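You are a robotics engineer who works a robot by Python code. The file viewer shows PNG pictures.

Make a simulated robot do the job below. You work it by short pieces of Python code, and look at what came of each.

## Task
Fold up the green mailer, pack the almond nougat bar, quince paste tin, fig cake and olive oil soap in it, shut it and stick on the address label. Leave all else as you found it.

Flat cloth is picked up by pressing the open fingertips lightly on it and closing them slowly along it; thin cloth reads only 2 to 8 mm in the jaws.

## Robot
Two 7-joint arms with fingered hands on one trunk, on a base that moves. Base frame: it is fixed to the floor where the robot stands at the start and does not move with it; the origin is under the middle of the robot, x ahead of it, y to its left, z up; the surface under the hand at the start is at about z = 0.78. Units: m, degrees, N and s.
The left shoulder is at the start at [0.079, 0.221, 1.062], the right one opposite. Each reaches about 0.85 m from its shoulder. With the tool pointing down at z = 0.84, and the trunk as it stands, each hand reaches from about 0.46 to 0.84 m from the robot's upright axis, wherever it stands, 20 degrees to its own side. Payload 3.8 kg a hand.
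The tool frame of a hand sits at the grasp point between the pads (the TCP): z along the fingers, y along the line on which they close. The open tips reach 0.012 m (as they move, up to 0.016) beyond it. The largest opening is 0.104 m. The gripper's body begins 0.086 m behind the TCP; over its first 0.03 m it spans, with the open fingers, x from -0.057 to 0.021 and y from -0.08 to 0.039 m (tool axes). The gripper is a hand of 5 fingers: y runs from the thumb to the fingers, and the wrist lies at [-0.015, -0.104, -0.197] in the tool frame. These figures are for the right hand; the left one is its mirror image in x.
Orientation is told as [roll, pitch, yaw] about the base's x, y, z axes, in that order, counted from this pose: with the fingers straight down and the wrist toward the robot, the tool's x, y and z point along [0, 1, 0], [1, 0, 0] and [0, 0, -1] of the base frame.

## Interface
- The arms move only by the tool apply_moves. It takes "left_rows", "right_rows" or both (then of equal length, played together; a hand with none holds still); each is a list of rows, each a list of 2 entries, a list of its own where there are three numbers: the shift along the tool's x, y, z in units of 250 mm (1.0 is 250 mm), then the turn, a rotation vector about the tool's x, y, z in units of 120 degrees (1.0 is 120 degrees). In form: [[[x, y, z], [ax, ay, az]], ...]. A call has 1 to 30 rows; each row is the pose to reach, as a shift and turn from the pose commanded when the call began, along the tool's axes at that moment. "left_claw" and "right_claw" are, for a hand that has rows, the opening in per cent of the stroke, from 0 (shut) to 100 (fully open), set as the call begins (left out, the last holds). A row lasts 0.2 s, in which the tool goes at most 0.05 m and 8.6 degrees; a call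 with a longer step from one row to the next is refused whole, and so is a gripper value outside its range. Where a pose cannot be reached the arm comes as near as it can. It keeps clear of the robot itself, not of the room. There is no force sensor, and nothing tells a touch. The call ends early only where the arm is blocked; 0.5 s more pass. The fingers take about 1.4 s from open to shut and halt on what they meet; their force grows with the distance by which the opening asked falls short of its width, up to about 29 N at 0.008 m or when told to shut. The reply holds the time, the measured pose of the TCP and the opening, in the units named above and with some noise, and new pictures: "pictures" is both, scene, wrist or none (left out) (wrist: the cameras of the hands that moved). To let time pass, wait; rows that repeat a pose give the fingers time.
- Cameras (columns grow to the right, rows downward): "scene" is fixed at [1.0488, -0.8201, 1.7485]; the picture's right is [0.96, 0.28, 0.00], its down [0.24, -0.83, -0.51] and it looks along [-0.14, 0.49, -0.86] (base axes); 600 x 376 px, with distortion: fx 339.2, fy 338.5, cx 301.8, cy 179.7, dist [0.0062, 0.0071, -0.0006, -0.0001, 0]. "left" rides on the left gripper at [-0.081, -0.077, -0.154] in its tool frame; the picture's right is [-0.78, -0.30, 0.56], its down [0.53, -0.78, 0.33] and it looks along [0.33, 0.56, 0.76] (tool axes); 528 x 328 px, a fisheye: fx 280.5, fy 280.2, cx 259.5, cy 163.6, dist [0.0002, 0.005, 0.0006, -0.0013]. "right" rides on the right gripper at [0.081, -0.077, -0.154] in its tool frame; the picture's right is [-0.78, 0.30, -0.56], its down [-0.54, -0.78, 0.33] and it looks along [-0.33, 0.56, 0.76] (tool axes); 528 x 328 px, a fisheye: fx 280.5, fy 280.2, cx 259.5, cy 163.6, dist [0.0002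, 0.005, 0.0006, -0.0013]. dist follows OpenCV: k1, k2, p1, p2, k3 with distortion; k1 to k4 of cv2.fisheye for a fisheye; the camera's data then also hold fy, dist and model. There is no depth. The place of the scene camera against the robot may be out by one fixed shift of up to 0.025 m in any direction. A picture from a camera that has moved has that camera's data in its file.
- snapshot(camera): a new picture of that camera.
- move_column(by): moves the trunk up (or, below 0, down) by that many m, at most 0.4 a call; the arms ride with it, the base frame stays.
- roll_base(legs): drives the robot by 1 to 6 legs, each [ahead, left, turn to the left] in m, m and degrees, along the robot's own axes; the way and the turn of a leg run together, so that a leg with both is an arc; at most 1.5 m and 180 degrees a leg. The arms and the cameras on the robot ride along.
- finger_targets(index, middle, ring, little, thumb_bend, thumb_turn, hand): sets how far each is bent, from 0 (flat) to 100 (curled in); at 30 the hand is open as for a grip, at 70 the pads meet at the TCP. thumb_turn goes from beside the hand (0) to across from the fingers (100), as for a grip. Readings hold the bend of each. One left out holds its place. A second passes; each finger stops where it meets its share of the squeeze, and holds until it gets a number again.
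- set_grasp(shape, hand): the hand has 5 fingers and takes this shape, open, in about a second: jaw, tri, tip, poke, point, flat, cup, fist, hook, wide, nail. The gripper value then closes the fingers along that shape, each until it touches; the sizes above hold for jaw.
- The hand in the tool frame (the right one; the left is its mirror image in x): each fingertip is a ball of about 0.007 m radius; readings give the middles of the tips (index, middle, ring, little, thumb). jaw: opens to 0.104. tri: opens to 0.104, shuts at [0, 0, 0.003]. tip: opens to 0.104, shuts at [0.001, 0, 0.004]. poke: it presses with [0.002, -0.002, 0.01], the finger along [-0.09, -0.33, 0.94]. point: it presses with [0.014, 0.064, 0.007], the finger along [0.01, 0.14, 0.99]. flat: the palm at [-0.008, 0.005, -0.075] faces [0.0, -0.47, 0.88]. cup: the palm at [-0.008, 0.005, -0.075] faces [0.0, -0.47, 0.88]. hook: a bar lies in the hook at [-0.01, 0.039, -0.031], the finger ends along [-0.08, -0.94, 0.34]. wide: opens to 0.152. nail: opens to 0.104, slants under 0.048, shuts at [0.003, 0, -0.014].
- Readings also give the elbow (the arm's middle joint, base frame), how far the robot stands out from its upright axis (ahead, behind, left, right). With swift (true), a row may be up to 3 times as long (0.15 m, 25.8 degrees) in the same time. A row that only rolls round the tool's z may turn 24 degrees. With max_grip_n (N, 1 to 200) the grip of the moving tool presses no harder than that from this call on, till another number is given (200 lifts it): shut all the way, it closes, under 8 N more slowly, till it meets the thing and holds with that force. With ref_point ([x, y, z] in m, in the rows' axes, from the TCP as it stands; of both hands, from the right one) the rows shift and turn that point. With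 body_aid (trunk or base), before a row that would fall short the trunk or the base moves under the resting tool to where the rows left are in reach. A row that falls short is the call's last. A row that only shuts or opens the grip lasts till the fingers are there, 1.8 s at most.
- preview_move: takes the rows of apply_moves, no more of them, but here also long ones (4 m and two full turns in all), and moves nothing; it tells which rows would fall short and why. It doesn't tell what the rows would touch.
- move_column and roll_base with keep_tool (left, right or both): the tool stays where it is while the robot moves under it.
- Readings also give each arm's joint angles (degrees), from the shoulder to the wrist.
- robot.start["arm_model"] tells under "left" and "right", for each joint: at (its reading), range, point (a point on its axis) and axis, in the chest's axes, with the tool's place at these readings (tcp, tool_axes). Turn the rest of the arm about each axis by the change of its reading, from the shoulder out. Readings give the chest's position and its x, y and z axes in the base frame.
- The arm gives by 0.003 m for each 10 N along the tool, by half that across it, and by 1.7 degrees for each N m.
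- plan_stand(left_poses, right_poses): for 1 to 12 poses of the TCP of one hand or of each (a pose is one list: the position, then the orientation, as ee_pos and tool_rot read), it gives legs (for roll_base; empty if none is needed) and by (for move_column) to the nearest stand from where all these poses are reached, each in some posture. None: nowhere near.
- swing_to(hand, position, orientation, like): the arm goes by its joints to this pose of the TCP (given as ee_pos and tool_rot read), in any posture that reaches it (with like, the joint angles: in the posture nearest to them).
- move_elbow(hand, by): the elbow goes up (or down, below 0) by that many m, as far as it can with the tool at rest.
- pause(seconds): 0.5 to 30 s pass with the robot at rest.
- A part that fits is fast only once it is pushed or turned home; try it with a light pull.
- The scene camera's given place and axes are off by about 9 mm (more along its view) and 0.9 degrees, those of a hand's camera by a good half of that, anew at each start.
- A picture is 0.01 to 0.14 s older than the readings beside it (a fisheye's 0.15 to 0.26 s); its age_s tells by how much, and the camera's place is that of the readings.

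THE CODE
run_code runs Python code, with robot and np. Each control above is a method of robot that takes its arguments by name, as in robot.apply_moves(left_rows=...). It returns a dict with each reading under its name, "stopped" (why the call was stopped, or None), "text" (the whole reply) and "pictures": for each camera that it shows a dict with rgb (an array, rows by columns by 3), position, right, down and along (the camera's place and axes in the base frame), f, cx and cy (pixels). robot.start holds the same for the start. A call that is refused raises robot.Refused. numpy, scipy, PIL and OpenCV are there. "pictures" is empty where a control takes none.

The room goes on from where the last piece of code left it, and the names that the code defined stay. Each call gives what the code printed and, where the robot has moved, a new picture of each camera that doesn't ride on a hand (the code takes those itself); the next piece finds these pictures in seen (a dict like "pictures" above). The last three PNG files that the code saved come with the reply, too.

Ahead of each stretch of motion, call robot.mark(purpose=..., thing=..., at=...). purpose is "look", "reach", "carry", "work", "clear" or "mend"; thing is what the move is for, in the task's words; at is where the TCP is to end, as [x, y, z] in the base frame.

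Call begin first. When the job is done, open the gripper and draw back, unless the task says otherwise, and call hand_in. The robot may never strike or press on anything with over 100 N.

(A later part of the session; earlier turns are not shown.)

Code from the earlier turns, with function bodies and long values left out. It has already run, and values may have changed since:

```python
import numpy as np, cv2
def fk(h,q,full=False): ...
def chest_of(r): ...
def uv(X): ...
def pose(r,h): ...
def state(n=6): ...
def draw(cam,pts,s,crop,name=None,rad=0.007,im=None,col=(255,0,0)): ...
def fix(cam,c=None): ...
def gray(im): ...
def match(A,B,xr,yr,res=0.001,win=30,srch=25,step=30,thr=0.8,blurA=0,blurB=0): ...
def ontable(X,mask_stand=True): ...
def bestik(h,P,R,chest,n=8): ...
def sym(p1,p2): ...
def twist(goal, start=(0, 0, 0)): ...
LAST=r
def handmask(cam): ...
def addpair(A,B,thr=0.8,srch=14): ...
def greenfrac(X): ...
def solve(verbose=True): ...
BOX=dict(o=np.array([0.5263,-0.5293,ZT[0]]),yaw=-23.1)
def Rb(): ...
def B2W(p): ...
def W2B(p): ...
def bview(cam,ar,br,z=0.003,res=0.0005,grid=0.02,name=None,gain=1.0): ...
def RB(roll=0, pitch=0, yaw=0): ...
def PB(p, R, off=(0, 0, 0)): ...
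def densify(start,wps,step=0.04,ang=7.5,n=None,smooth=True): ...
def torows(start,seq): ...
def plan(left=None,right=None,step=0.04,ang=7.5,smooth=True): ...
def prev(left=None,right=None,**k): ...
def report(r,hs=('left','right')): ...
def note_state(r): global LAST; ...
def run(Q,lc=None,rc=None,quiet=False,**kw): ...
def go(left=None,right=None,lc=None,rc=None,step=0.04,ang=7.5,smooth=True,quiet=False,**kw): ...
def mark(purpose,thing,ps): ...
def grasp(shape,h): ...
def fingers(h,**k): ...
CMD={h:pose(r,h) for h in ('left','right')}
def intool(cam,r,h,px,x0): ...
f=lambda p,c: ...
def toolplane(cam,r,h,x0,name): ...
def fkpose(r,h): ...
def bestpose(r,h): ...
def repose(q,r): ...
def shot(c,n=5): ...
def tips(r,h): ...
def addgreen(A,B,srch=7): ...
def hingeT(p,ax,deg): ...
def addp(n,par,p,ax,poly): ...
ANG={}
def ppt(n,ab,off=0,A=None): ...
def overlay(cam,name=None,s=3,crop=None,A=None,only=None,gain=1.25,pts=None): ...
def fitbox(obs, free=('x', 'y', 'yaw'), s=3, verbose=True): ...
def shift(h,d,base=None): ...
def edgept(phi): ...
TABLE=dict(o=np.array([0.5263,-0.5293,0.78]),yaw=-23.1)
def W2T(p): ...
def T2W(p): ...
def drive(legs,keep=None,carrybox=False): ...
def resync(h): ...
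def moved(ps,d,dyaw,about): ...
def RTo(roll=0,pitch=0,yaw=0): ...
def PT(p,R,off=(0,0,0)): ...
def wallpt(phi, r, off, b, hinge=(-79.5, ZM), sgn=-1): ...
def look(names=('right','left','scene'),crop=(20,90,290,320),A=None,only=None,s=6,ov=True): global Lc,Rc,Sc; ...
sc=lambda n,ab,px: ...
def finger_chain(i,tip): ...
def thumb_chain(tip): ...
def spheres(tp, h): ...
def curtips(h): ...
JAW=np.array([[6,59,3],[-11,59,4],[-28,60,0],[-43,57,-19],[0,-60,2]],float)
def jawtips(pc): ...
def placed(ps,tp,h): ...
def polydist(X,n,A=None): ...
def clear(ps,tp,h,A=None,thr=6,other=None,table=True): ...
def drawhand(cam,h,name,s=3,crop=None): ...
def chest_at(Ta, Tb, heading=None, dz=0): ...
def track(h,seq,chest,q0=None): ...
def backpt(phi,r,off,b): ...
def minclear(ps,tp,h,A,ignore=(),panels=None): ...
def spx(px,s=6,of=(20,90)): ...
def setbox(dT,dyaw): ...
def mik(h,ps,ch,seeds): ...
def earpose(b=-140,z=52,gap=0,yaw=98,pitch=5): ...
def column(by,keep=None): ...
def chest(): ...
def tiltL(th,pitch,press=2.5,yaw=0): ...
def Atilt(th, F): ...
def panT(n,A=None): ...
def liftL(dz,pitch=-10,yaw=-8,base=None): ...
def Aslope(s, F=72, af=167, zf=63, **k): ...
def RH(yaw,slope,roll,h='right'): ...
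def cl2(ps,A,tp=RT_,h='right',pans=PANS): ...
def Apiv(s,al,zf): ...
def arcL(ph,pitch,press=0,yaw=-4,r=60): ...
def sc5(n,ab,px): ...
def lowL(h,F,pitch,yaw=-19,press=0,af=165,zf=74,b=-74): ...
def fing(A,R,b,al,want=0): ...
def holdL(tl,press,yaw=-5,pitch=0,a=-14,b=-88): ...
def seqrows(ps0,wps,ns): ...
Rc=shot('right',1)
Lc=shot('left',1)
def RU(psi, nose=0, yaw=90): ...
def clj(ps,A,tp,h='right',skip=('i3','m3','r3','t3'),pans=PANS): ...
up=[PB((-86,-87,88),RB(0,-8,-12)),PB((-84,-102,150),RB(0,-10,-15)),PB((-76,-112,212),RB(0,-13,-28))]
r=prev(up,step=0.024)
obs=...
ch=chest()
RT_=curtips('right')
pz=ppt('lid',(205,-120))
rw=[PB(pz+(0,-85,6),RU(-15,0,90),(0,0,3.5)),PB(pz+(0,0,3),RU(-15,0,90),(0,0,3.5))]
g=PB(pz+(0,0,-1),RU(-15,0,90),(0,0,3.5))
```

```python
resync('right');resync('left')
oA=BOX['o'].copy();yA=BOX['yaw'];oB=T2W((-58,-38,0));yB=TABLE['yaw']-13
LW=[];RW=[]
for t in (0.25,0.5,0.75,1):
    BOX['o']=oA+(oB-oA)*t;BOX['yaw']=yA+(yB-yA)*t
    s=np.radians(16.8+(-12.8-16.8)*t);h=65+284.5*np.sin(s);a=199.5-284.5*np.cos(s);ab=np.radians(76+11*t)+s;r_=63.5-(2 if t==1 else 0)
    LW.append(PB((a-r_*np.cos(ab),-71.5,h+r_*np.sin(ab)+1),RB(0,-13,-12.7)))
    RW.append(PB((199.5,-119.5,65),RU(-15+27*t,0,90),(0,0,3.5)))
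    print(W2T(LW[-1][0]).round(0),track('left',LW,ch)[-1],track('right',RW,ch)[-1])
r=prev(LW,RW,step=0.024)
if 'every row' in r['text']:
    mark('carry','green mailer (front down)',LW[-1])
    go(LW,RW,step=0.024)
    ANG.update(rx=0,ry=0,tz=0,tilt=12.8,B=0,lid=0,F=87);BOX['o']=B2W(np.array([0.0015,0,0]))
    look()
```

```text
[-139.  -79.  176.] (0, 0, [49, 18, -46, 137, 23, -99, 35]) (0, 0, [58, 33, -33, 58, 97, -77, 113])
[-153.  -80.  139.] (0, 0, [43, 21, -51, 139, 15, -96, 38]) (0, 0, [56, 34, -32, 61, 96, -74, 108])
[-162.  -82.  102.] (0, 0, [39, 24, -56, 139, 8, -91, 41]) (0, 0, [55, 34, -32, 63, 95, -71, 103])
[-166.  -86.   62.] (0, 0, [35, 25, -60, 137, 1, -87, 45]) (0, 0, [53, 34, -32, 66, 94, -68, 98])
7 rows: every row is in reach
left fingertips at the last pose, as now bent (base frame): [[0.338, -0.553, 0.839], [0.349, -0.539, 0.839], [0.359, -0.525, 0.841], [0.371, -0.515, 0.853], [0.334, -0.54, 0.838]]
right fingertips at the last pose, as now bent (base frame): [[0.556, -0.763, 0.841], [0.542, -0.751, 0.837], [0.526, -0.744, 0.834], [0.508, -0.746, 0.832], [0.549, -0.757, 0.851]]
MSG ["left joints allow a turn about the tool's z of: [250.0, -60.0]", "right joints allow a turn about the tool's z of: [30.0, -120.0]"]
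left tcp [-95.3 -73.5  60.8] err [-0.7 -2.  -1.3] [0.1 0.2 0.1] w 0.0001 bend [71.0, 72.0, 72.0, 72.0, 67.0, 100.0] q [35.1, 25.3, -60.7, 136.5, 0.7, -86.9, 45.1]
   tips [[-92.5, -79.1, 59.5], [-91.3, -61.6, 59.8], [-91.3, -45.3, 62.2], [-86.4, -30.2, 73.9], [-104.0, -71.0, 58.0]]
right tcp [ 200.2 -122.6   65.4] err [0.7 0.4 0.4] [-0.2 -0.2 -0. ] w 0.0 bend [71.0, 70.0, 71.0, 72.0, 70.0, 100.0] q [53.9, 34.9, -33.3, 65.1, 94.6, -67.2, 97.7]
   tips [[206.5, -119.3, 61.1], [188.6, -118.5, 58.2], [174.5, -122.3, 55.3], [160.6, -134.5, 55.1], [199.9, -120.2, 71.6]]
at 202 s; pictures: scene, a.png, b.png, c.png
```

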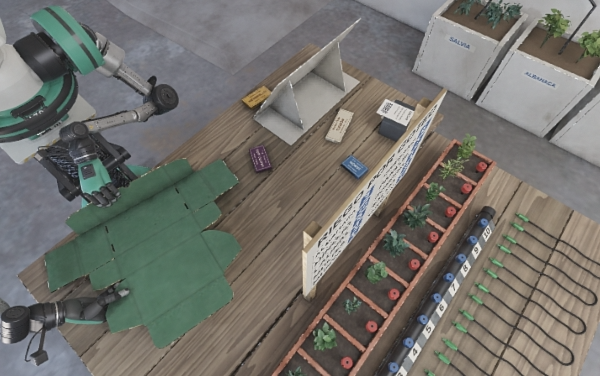

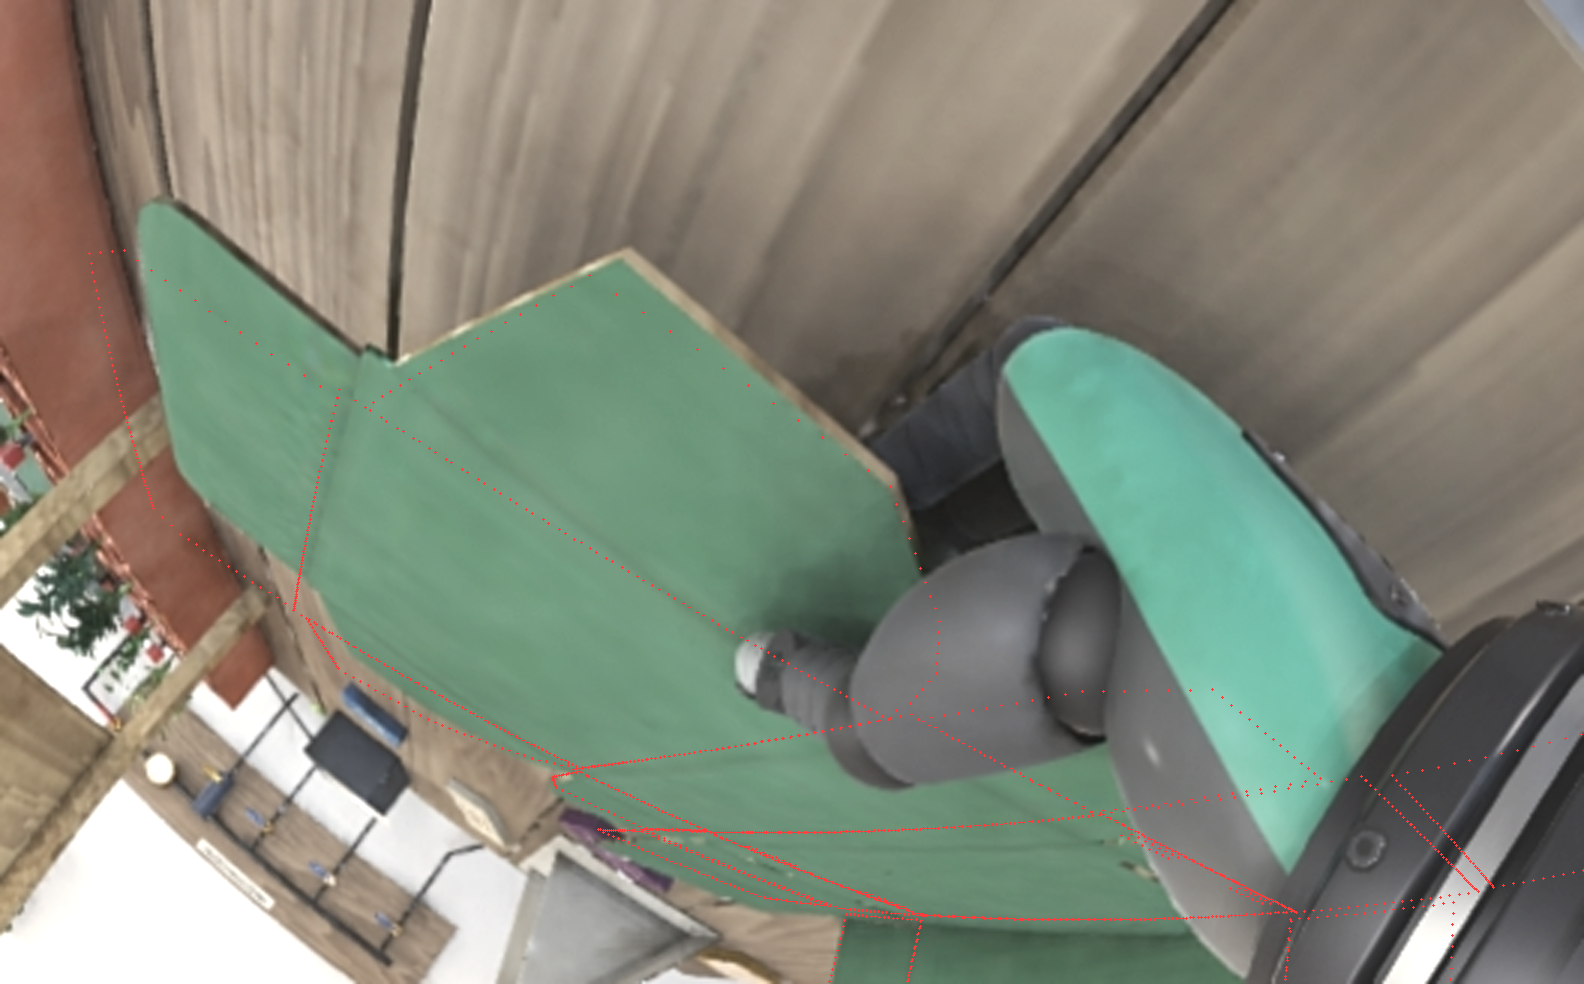

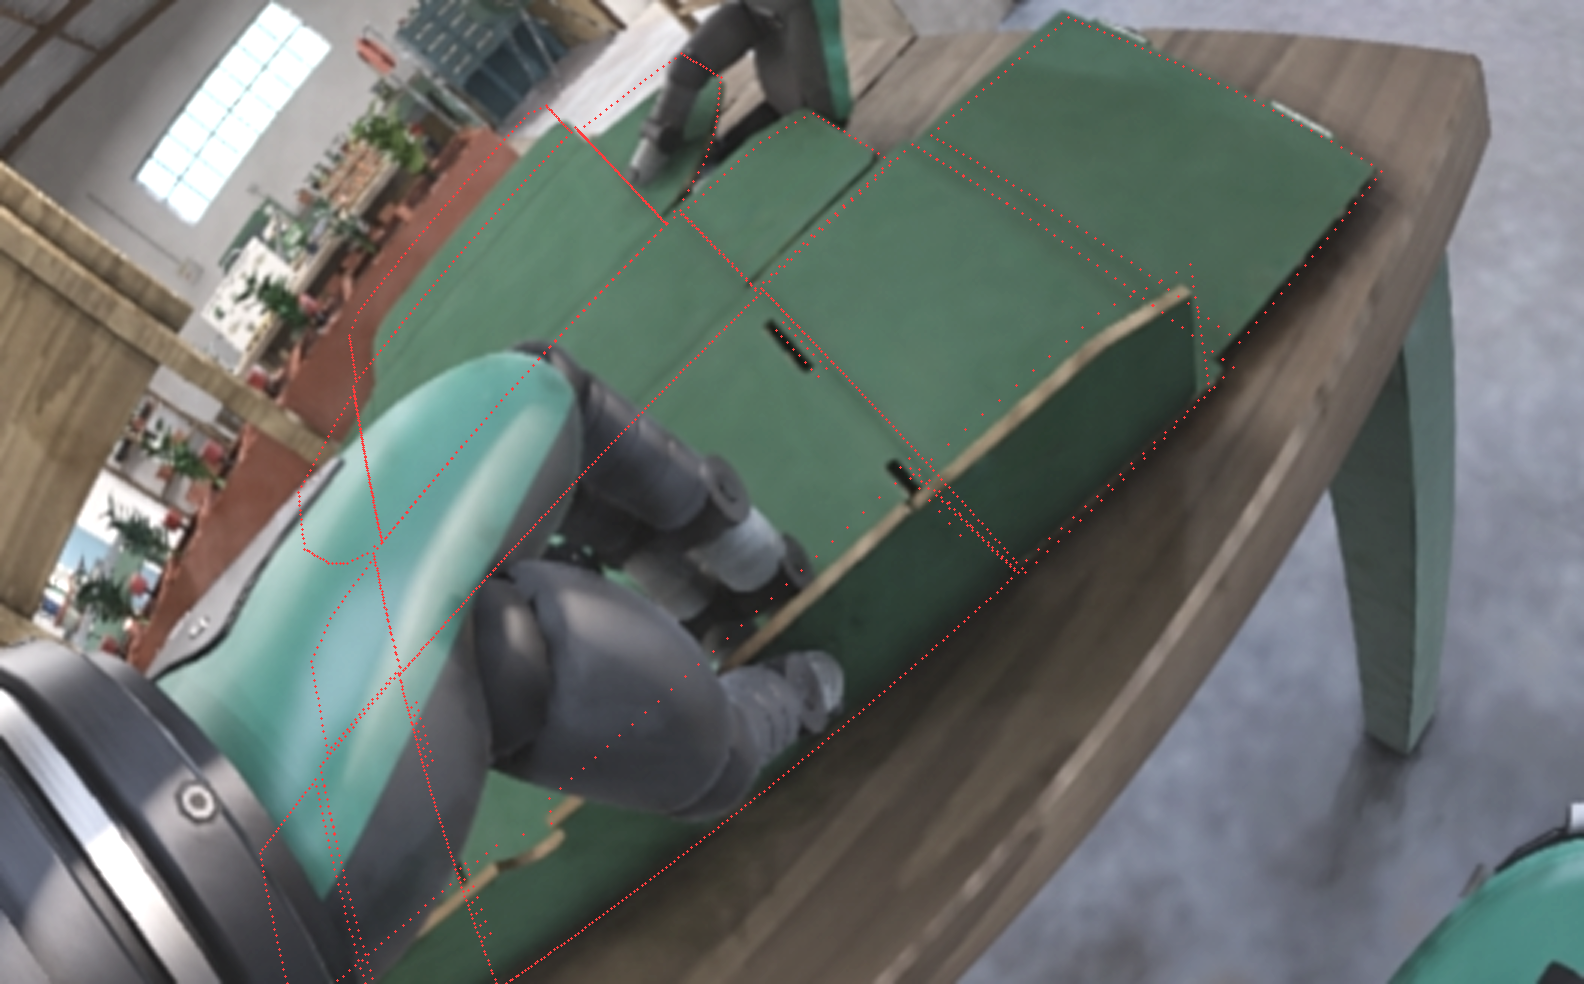

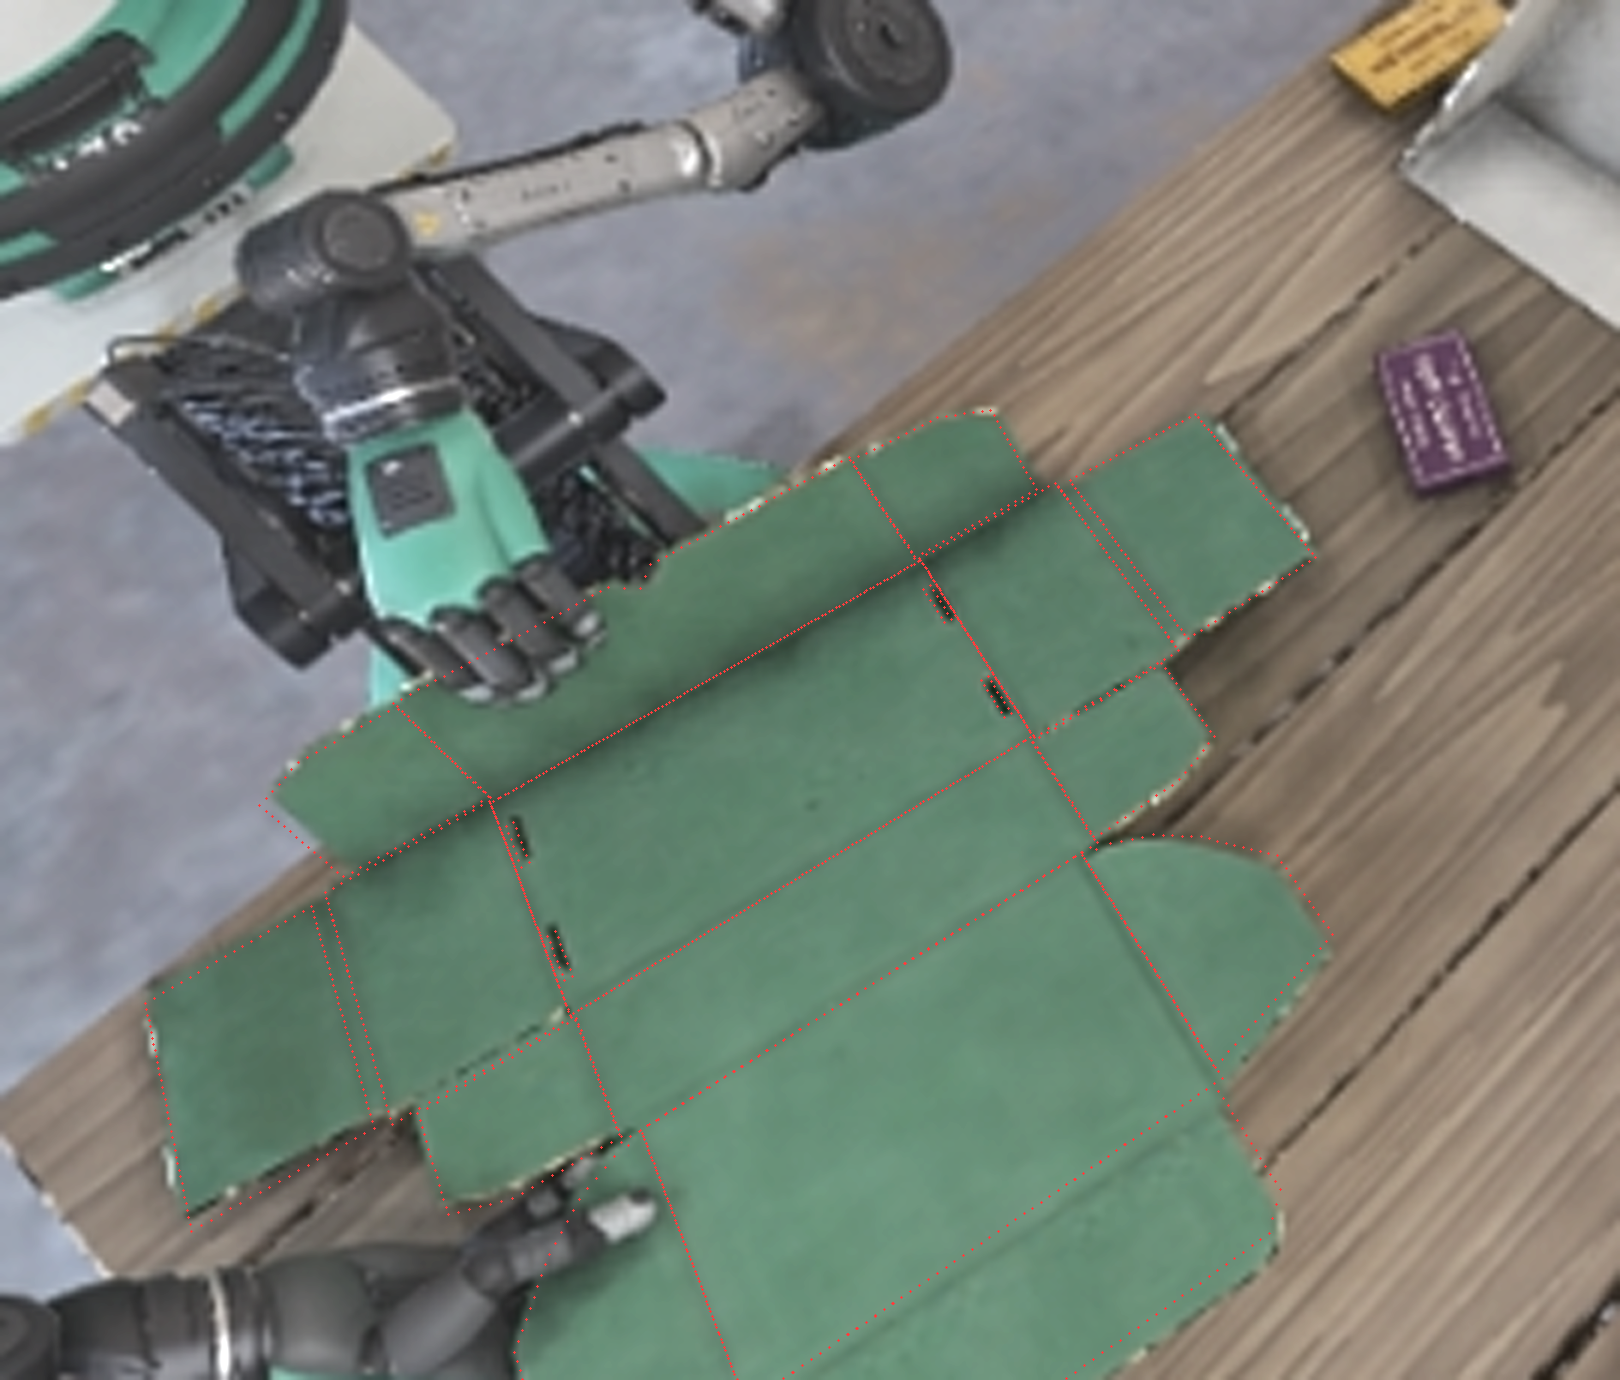

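```python
def gripR(ph,psi=None,tl=0,lid=0,yaw=90):
    A=dict(ANG,tilt=tl,B=ph,lid=lid);return PB(ppt('lid',(205,-119.5),0,A),RU(ph+tl+lid if psi is None else psi,0,yaw),(0,0,3.5))
def holdL(tl,press,yaw=-4,pitch=0,a=-14,b=-80):
    p=ppt('base',(a,b),9.3,dict(ANG,tilt=tl));p[2]-=press
    return PB(p,RB(0,pitch,yaw),(2.5,59,3.5))
fold=[gripR(60),gripR(75),gripR(90,88),gripR(105,98),gripR(118,104),gripR(127,107)]
print(track('right',fold,ch))
print(clear(fold[-1],curtips('right'),'right',dict(ANG,tilt=0,B=127,F=88),other=(holdL(0,0),JAW,'left')),clear(holdL(0,0),JAW,'left',dict(ANG,tilt=0,F=88,B=127),thr=15))
L0=CMD['left'];R0=CMD['right']
LWs=[shift('left',(1,-1,0)),holdL(12.8,-1),holdL(8.5,1.5),holdL(4,4),holdL(0,8),holdL(0,8.5)]
RWs=[R0,R0,gripR(11,tl=8.5),gripR(22,tl=4),gripR(33),gripR(45)];ns=[2,6,2,2,2,2]
Q={'left':seqrows(L0,LWs,ns),'right':seqrows(R0,RWs,ns)}
mark('work','green mailer (back wall)',RWs[-1])
run(Q,lc=100)
ANG.update(tilt=0,B=45,lid=0,dR=0,F=88)
Rc=shot('right',1);Lc=shot('left',1);Sc=shot('scene',1);overlay(Rc,'a.png');overlay(Lc,'b.png');overlay(Sc,'c.png',6,(20,90,290,320))
```

```text
[(0, 0, [28, 46, -23, 99, 90, -32, 71]), (0, 0, [18, 45, -18, 106, 94, -22, 53]), (0, 0, [8, 38, -10, 111, 104, -21, 26]), (0, 0, [0, 28, -3, 113, 110, -27, 3]), (0, 0, [-5, 20, 1, 114, 114, -33, -11]), (0, 0, [-8, 16, 2, 114, 116, -36, -19])]
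{'r3-B': 3, 'i3-lid': 2, 'm3-lid': -1, 't3-lid': 1, 'r3-lid': 4, 'l2-eBR': -7, 'r3-eBR': 5, 'palm-eBR': 3, 'l1-eBR': -8, 'l3-eBR': -7, 'r3-dR': -5, 'i3-dR': -2, 't2-dR': 2, 'r2-dR': 3, 't3-dR': -4, 't0-dR': 5, 'm3-dR': -8, 'l3-dR': 4} {'i3-base': 1, 'm3-base': 0, 'r3-base': 4, 'i1-F': 14, 'palm-F': 3, 'l1-F': 13, 't0-F': 10, 'i3-table': 4, 'm3-table': 3, 't3-table': 5, 'r3-table': 7}
MSG ["left joints allow a turn about the tool's z of: [230.0, -40.0]", "right joints allow a turn about the tool's z of: [90.0, -110.0]"]
left tcp [-73.8 -80.3  14.3] err [-0.8 -1.9  8.2] [-0.1 -1.6  0.4] w 0.1031 bend [31.0, 30.0, 30.0, 33.0, 29.0, 97.0] q [36.1, 15.8, -59.5, 122.1, 2.4, -93.6, 47.9]
   tips [[-17.1, -89.5, 12.2], [-13.3, -72.6, 11.9], [-12.6, -56.6, 16.1], [-17.5, -41.2, 32.1], [-134.2, -76.1, 12.1]]
right tcp [ 171.9 -125.4   89.8] err [ 3.7 -2.4 -0.7] [-0.5 -0.5 -0. ] w 0.0 bend [70.0, 70.0, 71.0, 72.0, 70.0, 100.0] q [36.5, 41.6, -25.7, 88.3, 89.1, -43.8, 80.6]
   tips [[178.6, -121.8, 89.9], [167.4, -122.8, 79.1], [156.1, -126.0, 67.8], [142.4, -139.1, 60.0], [167.4, -123.4, 94.9]]
at 207 s; pictures: scene, a.png, b.png, c.png
```

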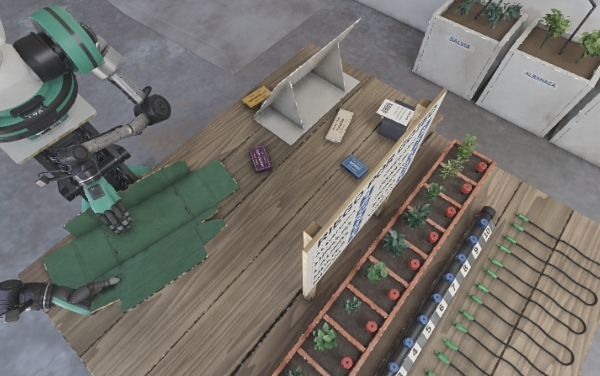

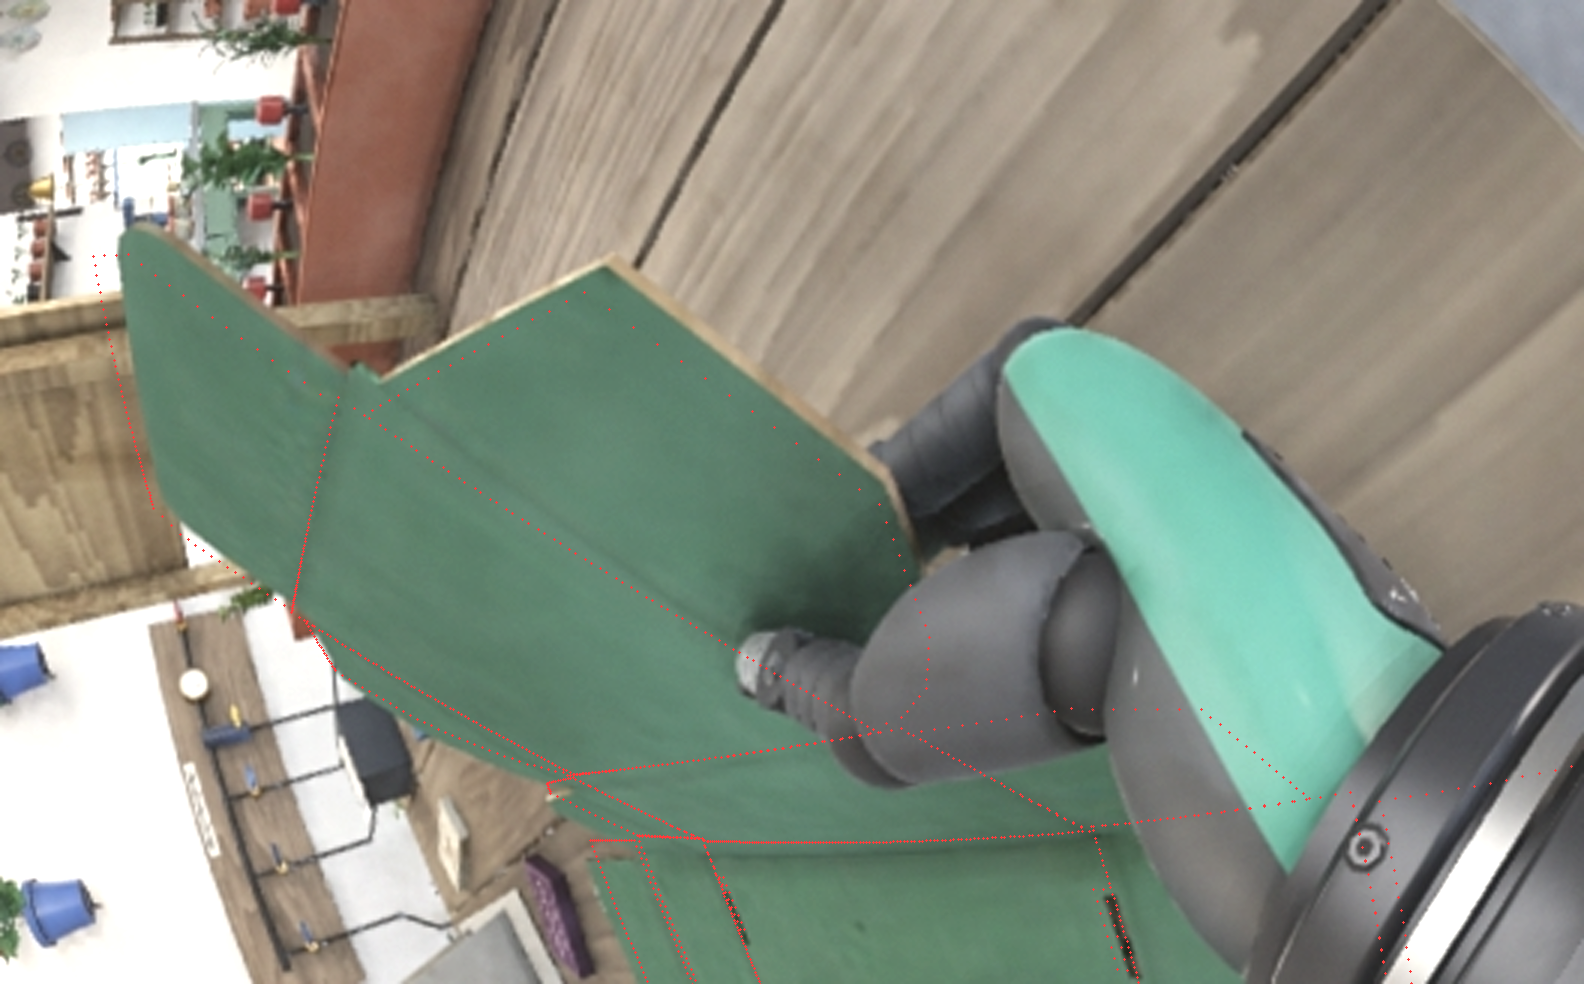

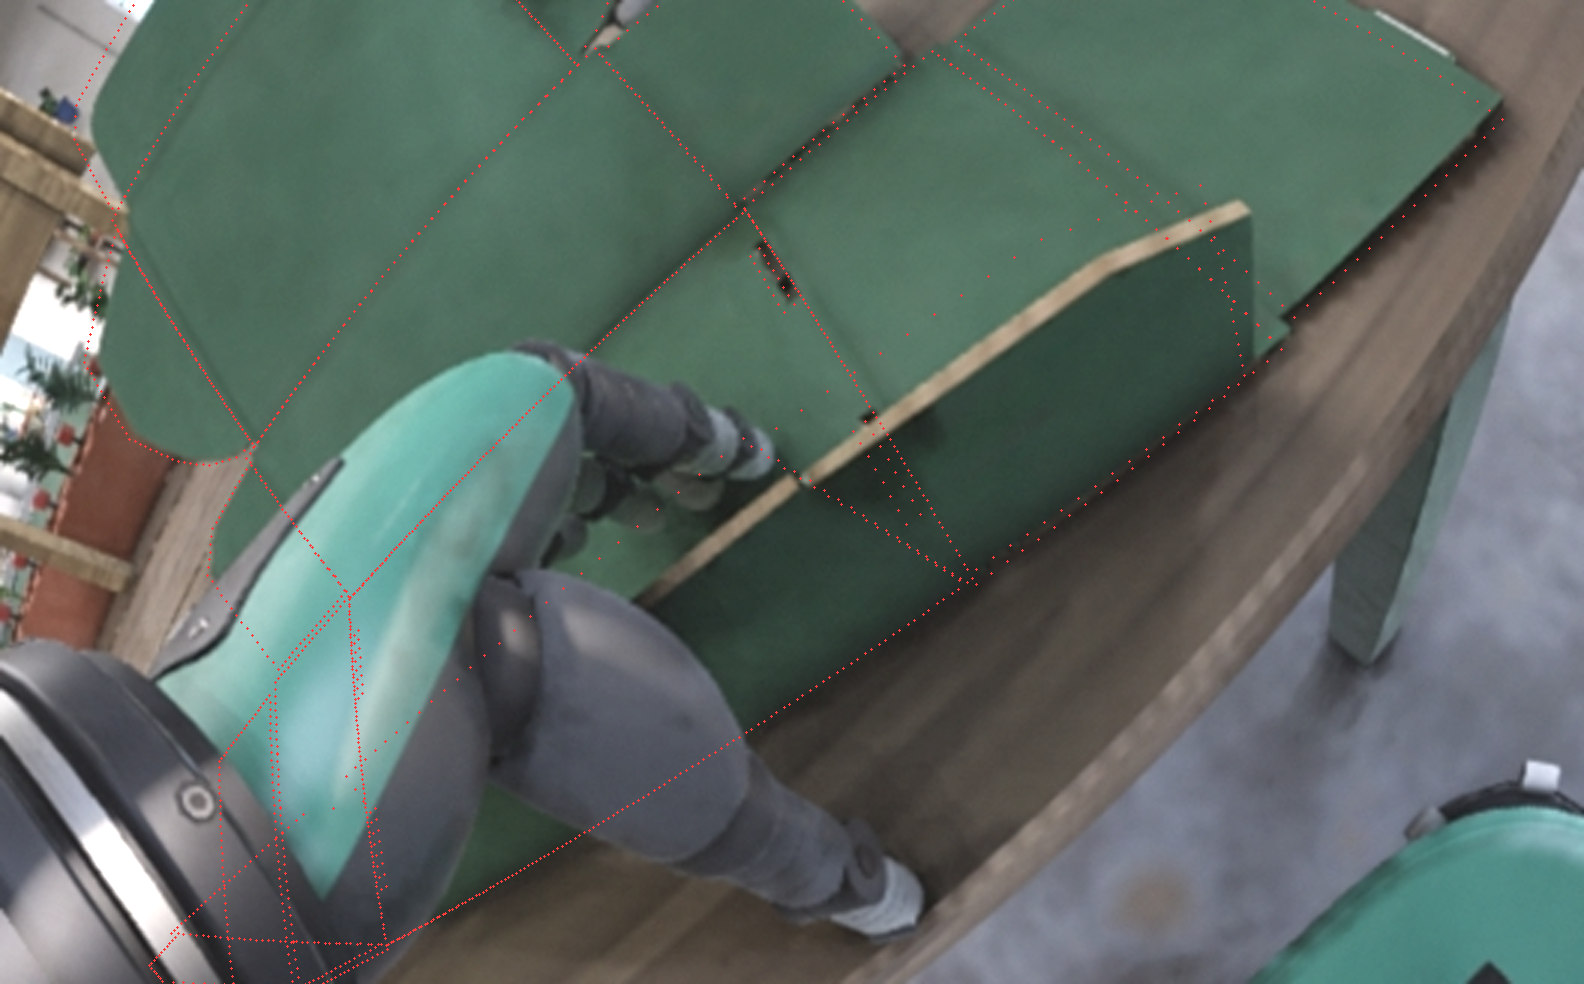

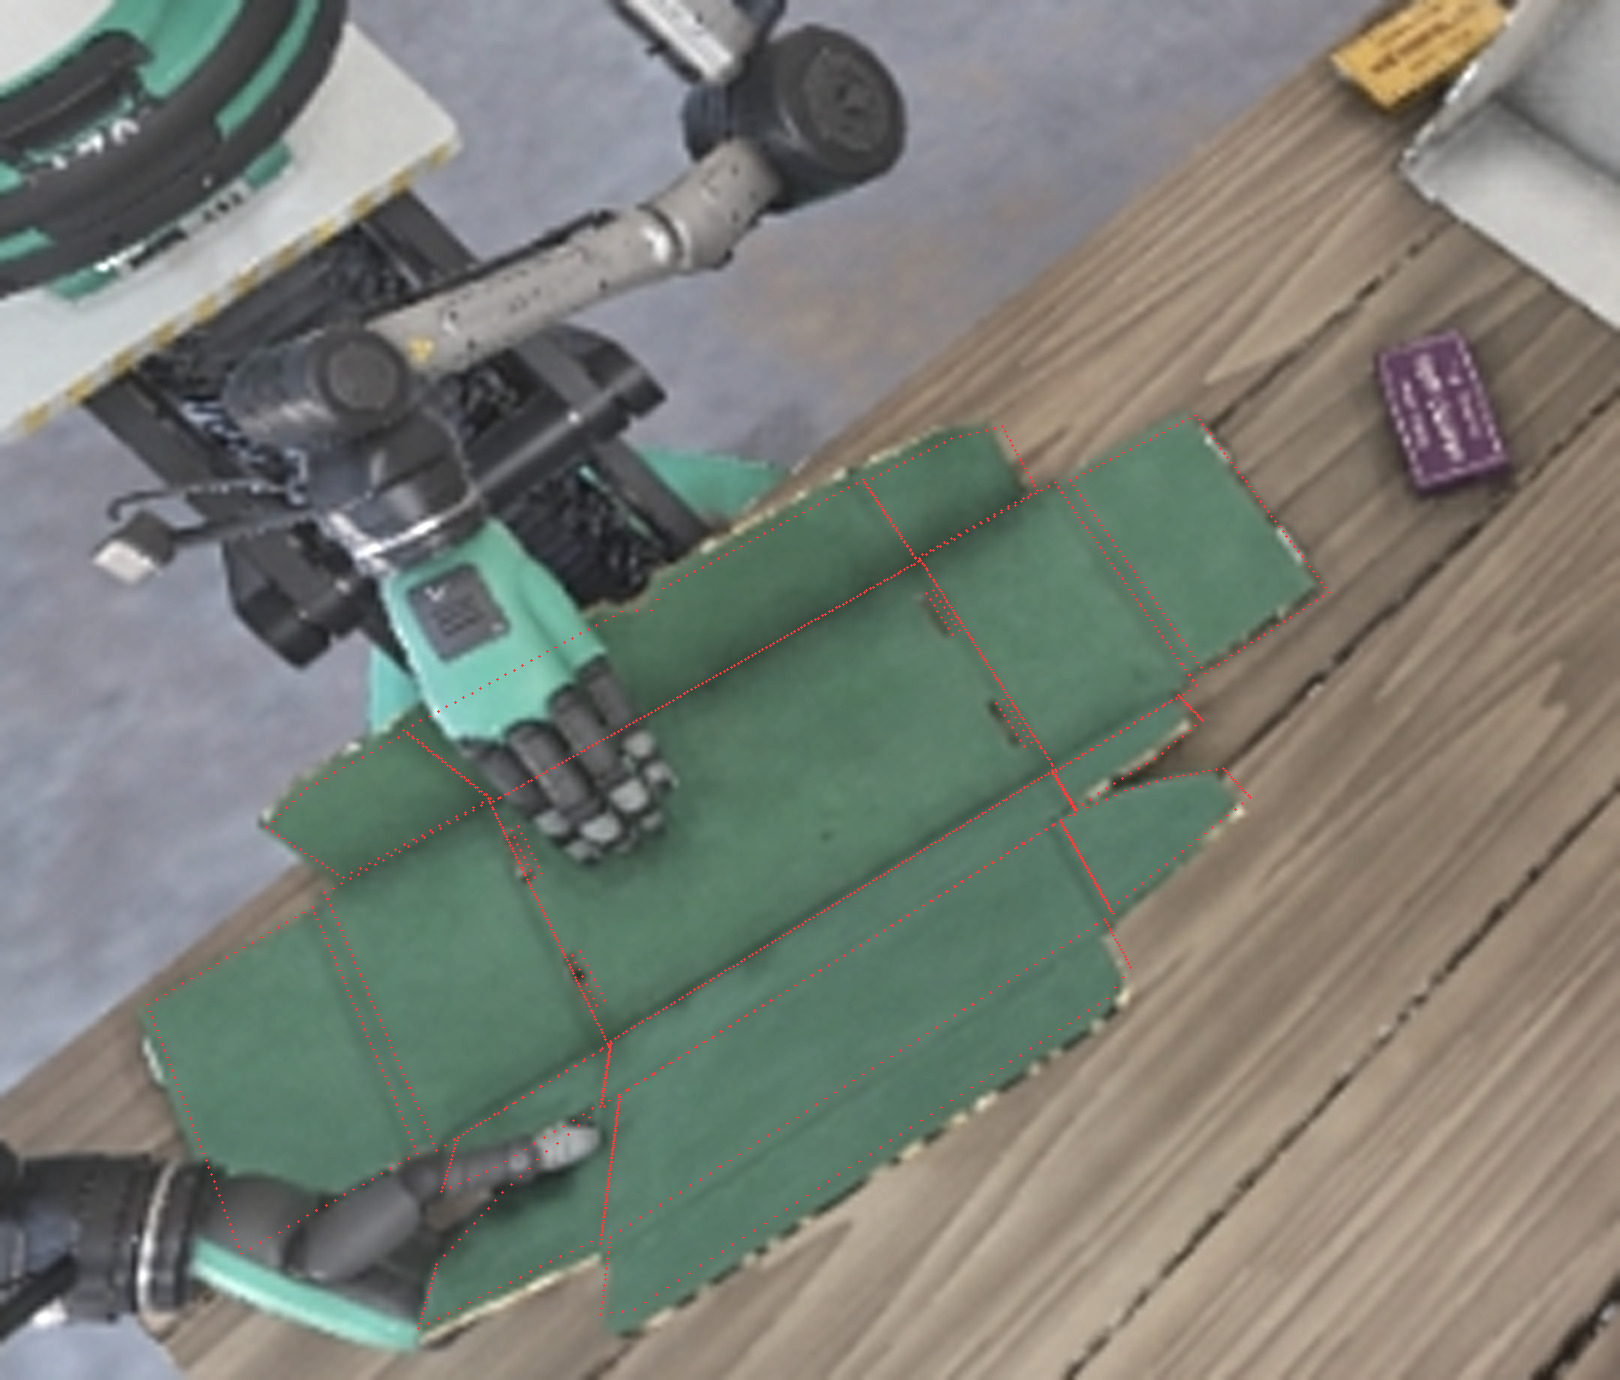

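```python
r=prev(None,fold,step=0.022)
if 'every row' in r['text']:
    mark('work','green mailer (back wall)',fold[-1])
    go(None,fold,step=0.02,ang=7)
    ANG.update(B=127)
    Rc=shot('right',1);Lc=shot('left',1);Sc=shot('scene',1);overlay(Rc,'a.png');overlay(Lc,'b.png');overlay(Sc,'c.png',6,(20,90,290,320));report(LAST,['left'])
```

```text
10 rows: every row is in reach
right fingertips at the last pose, as now bent (base frame): [[0.397, -0.645, 0.888], [0.4, -0.647, 0.872], [0.401, -0.653, 0.857], [0.394, -0.664, 0.841], [0.387, -0.641, 0.879]]
MSG ["right joints allow a turn about the tool's z of: [20.0, -160.0]"]
right tcp [   4.6 -126.   103.4] err [ 0.6 -3.   1.4] [-0.7 -1.3 -0.4] w 0.0 bend [71.0, 70.0, 70.0, 71.0, 70.0, 100.0] q [-7.5, 14.7, 3.3, 114.3, 114.0, -37.9, -18.4]
   tips [[5.7, -123.2, 112.2], [12.6, -122.8, 96.4], [19.7, -125.5, 79.9], [21.4, -138.2, 67.2], [-1.6, -122.6, 100.7]]
left tcp [-73.1 -79.2  14. ] err [-0.1 -0.8  7.9] [-0.1 -1.7  0.4] w 0.0971 bend [31.0, 30.0, 30.0, 33.0, 35.0, 97.0] q [36.1, 15.8, -59.4, 121.9, 2.6, -93.3, 47.8]
   tips [[-16.3, -89.3, 11.8], [-11.9, -72.1, 11.9], [-11.8, -56.4, 15.6], [-16.4, -40.2, 32.9], [-131.9, -76.2, 10.1]]
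at 211 s; pictures: scene, a.png, b.png, c.png
```

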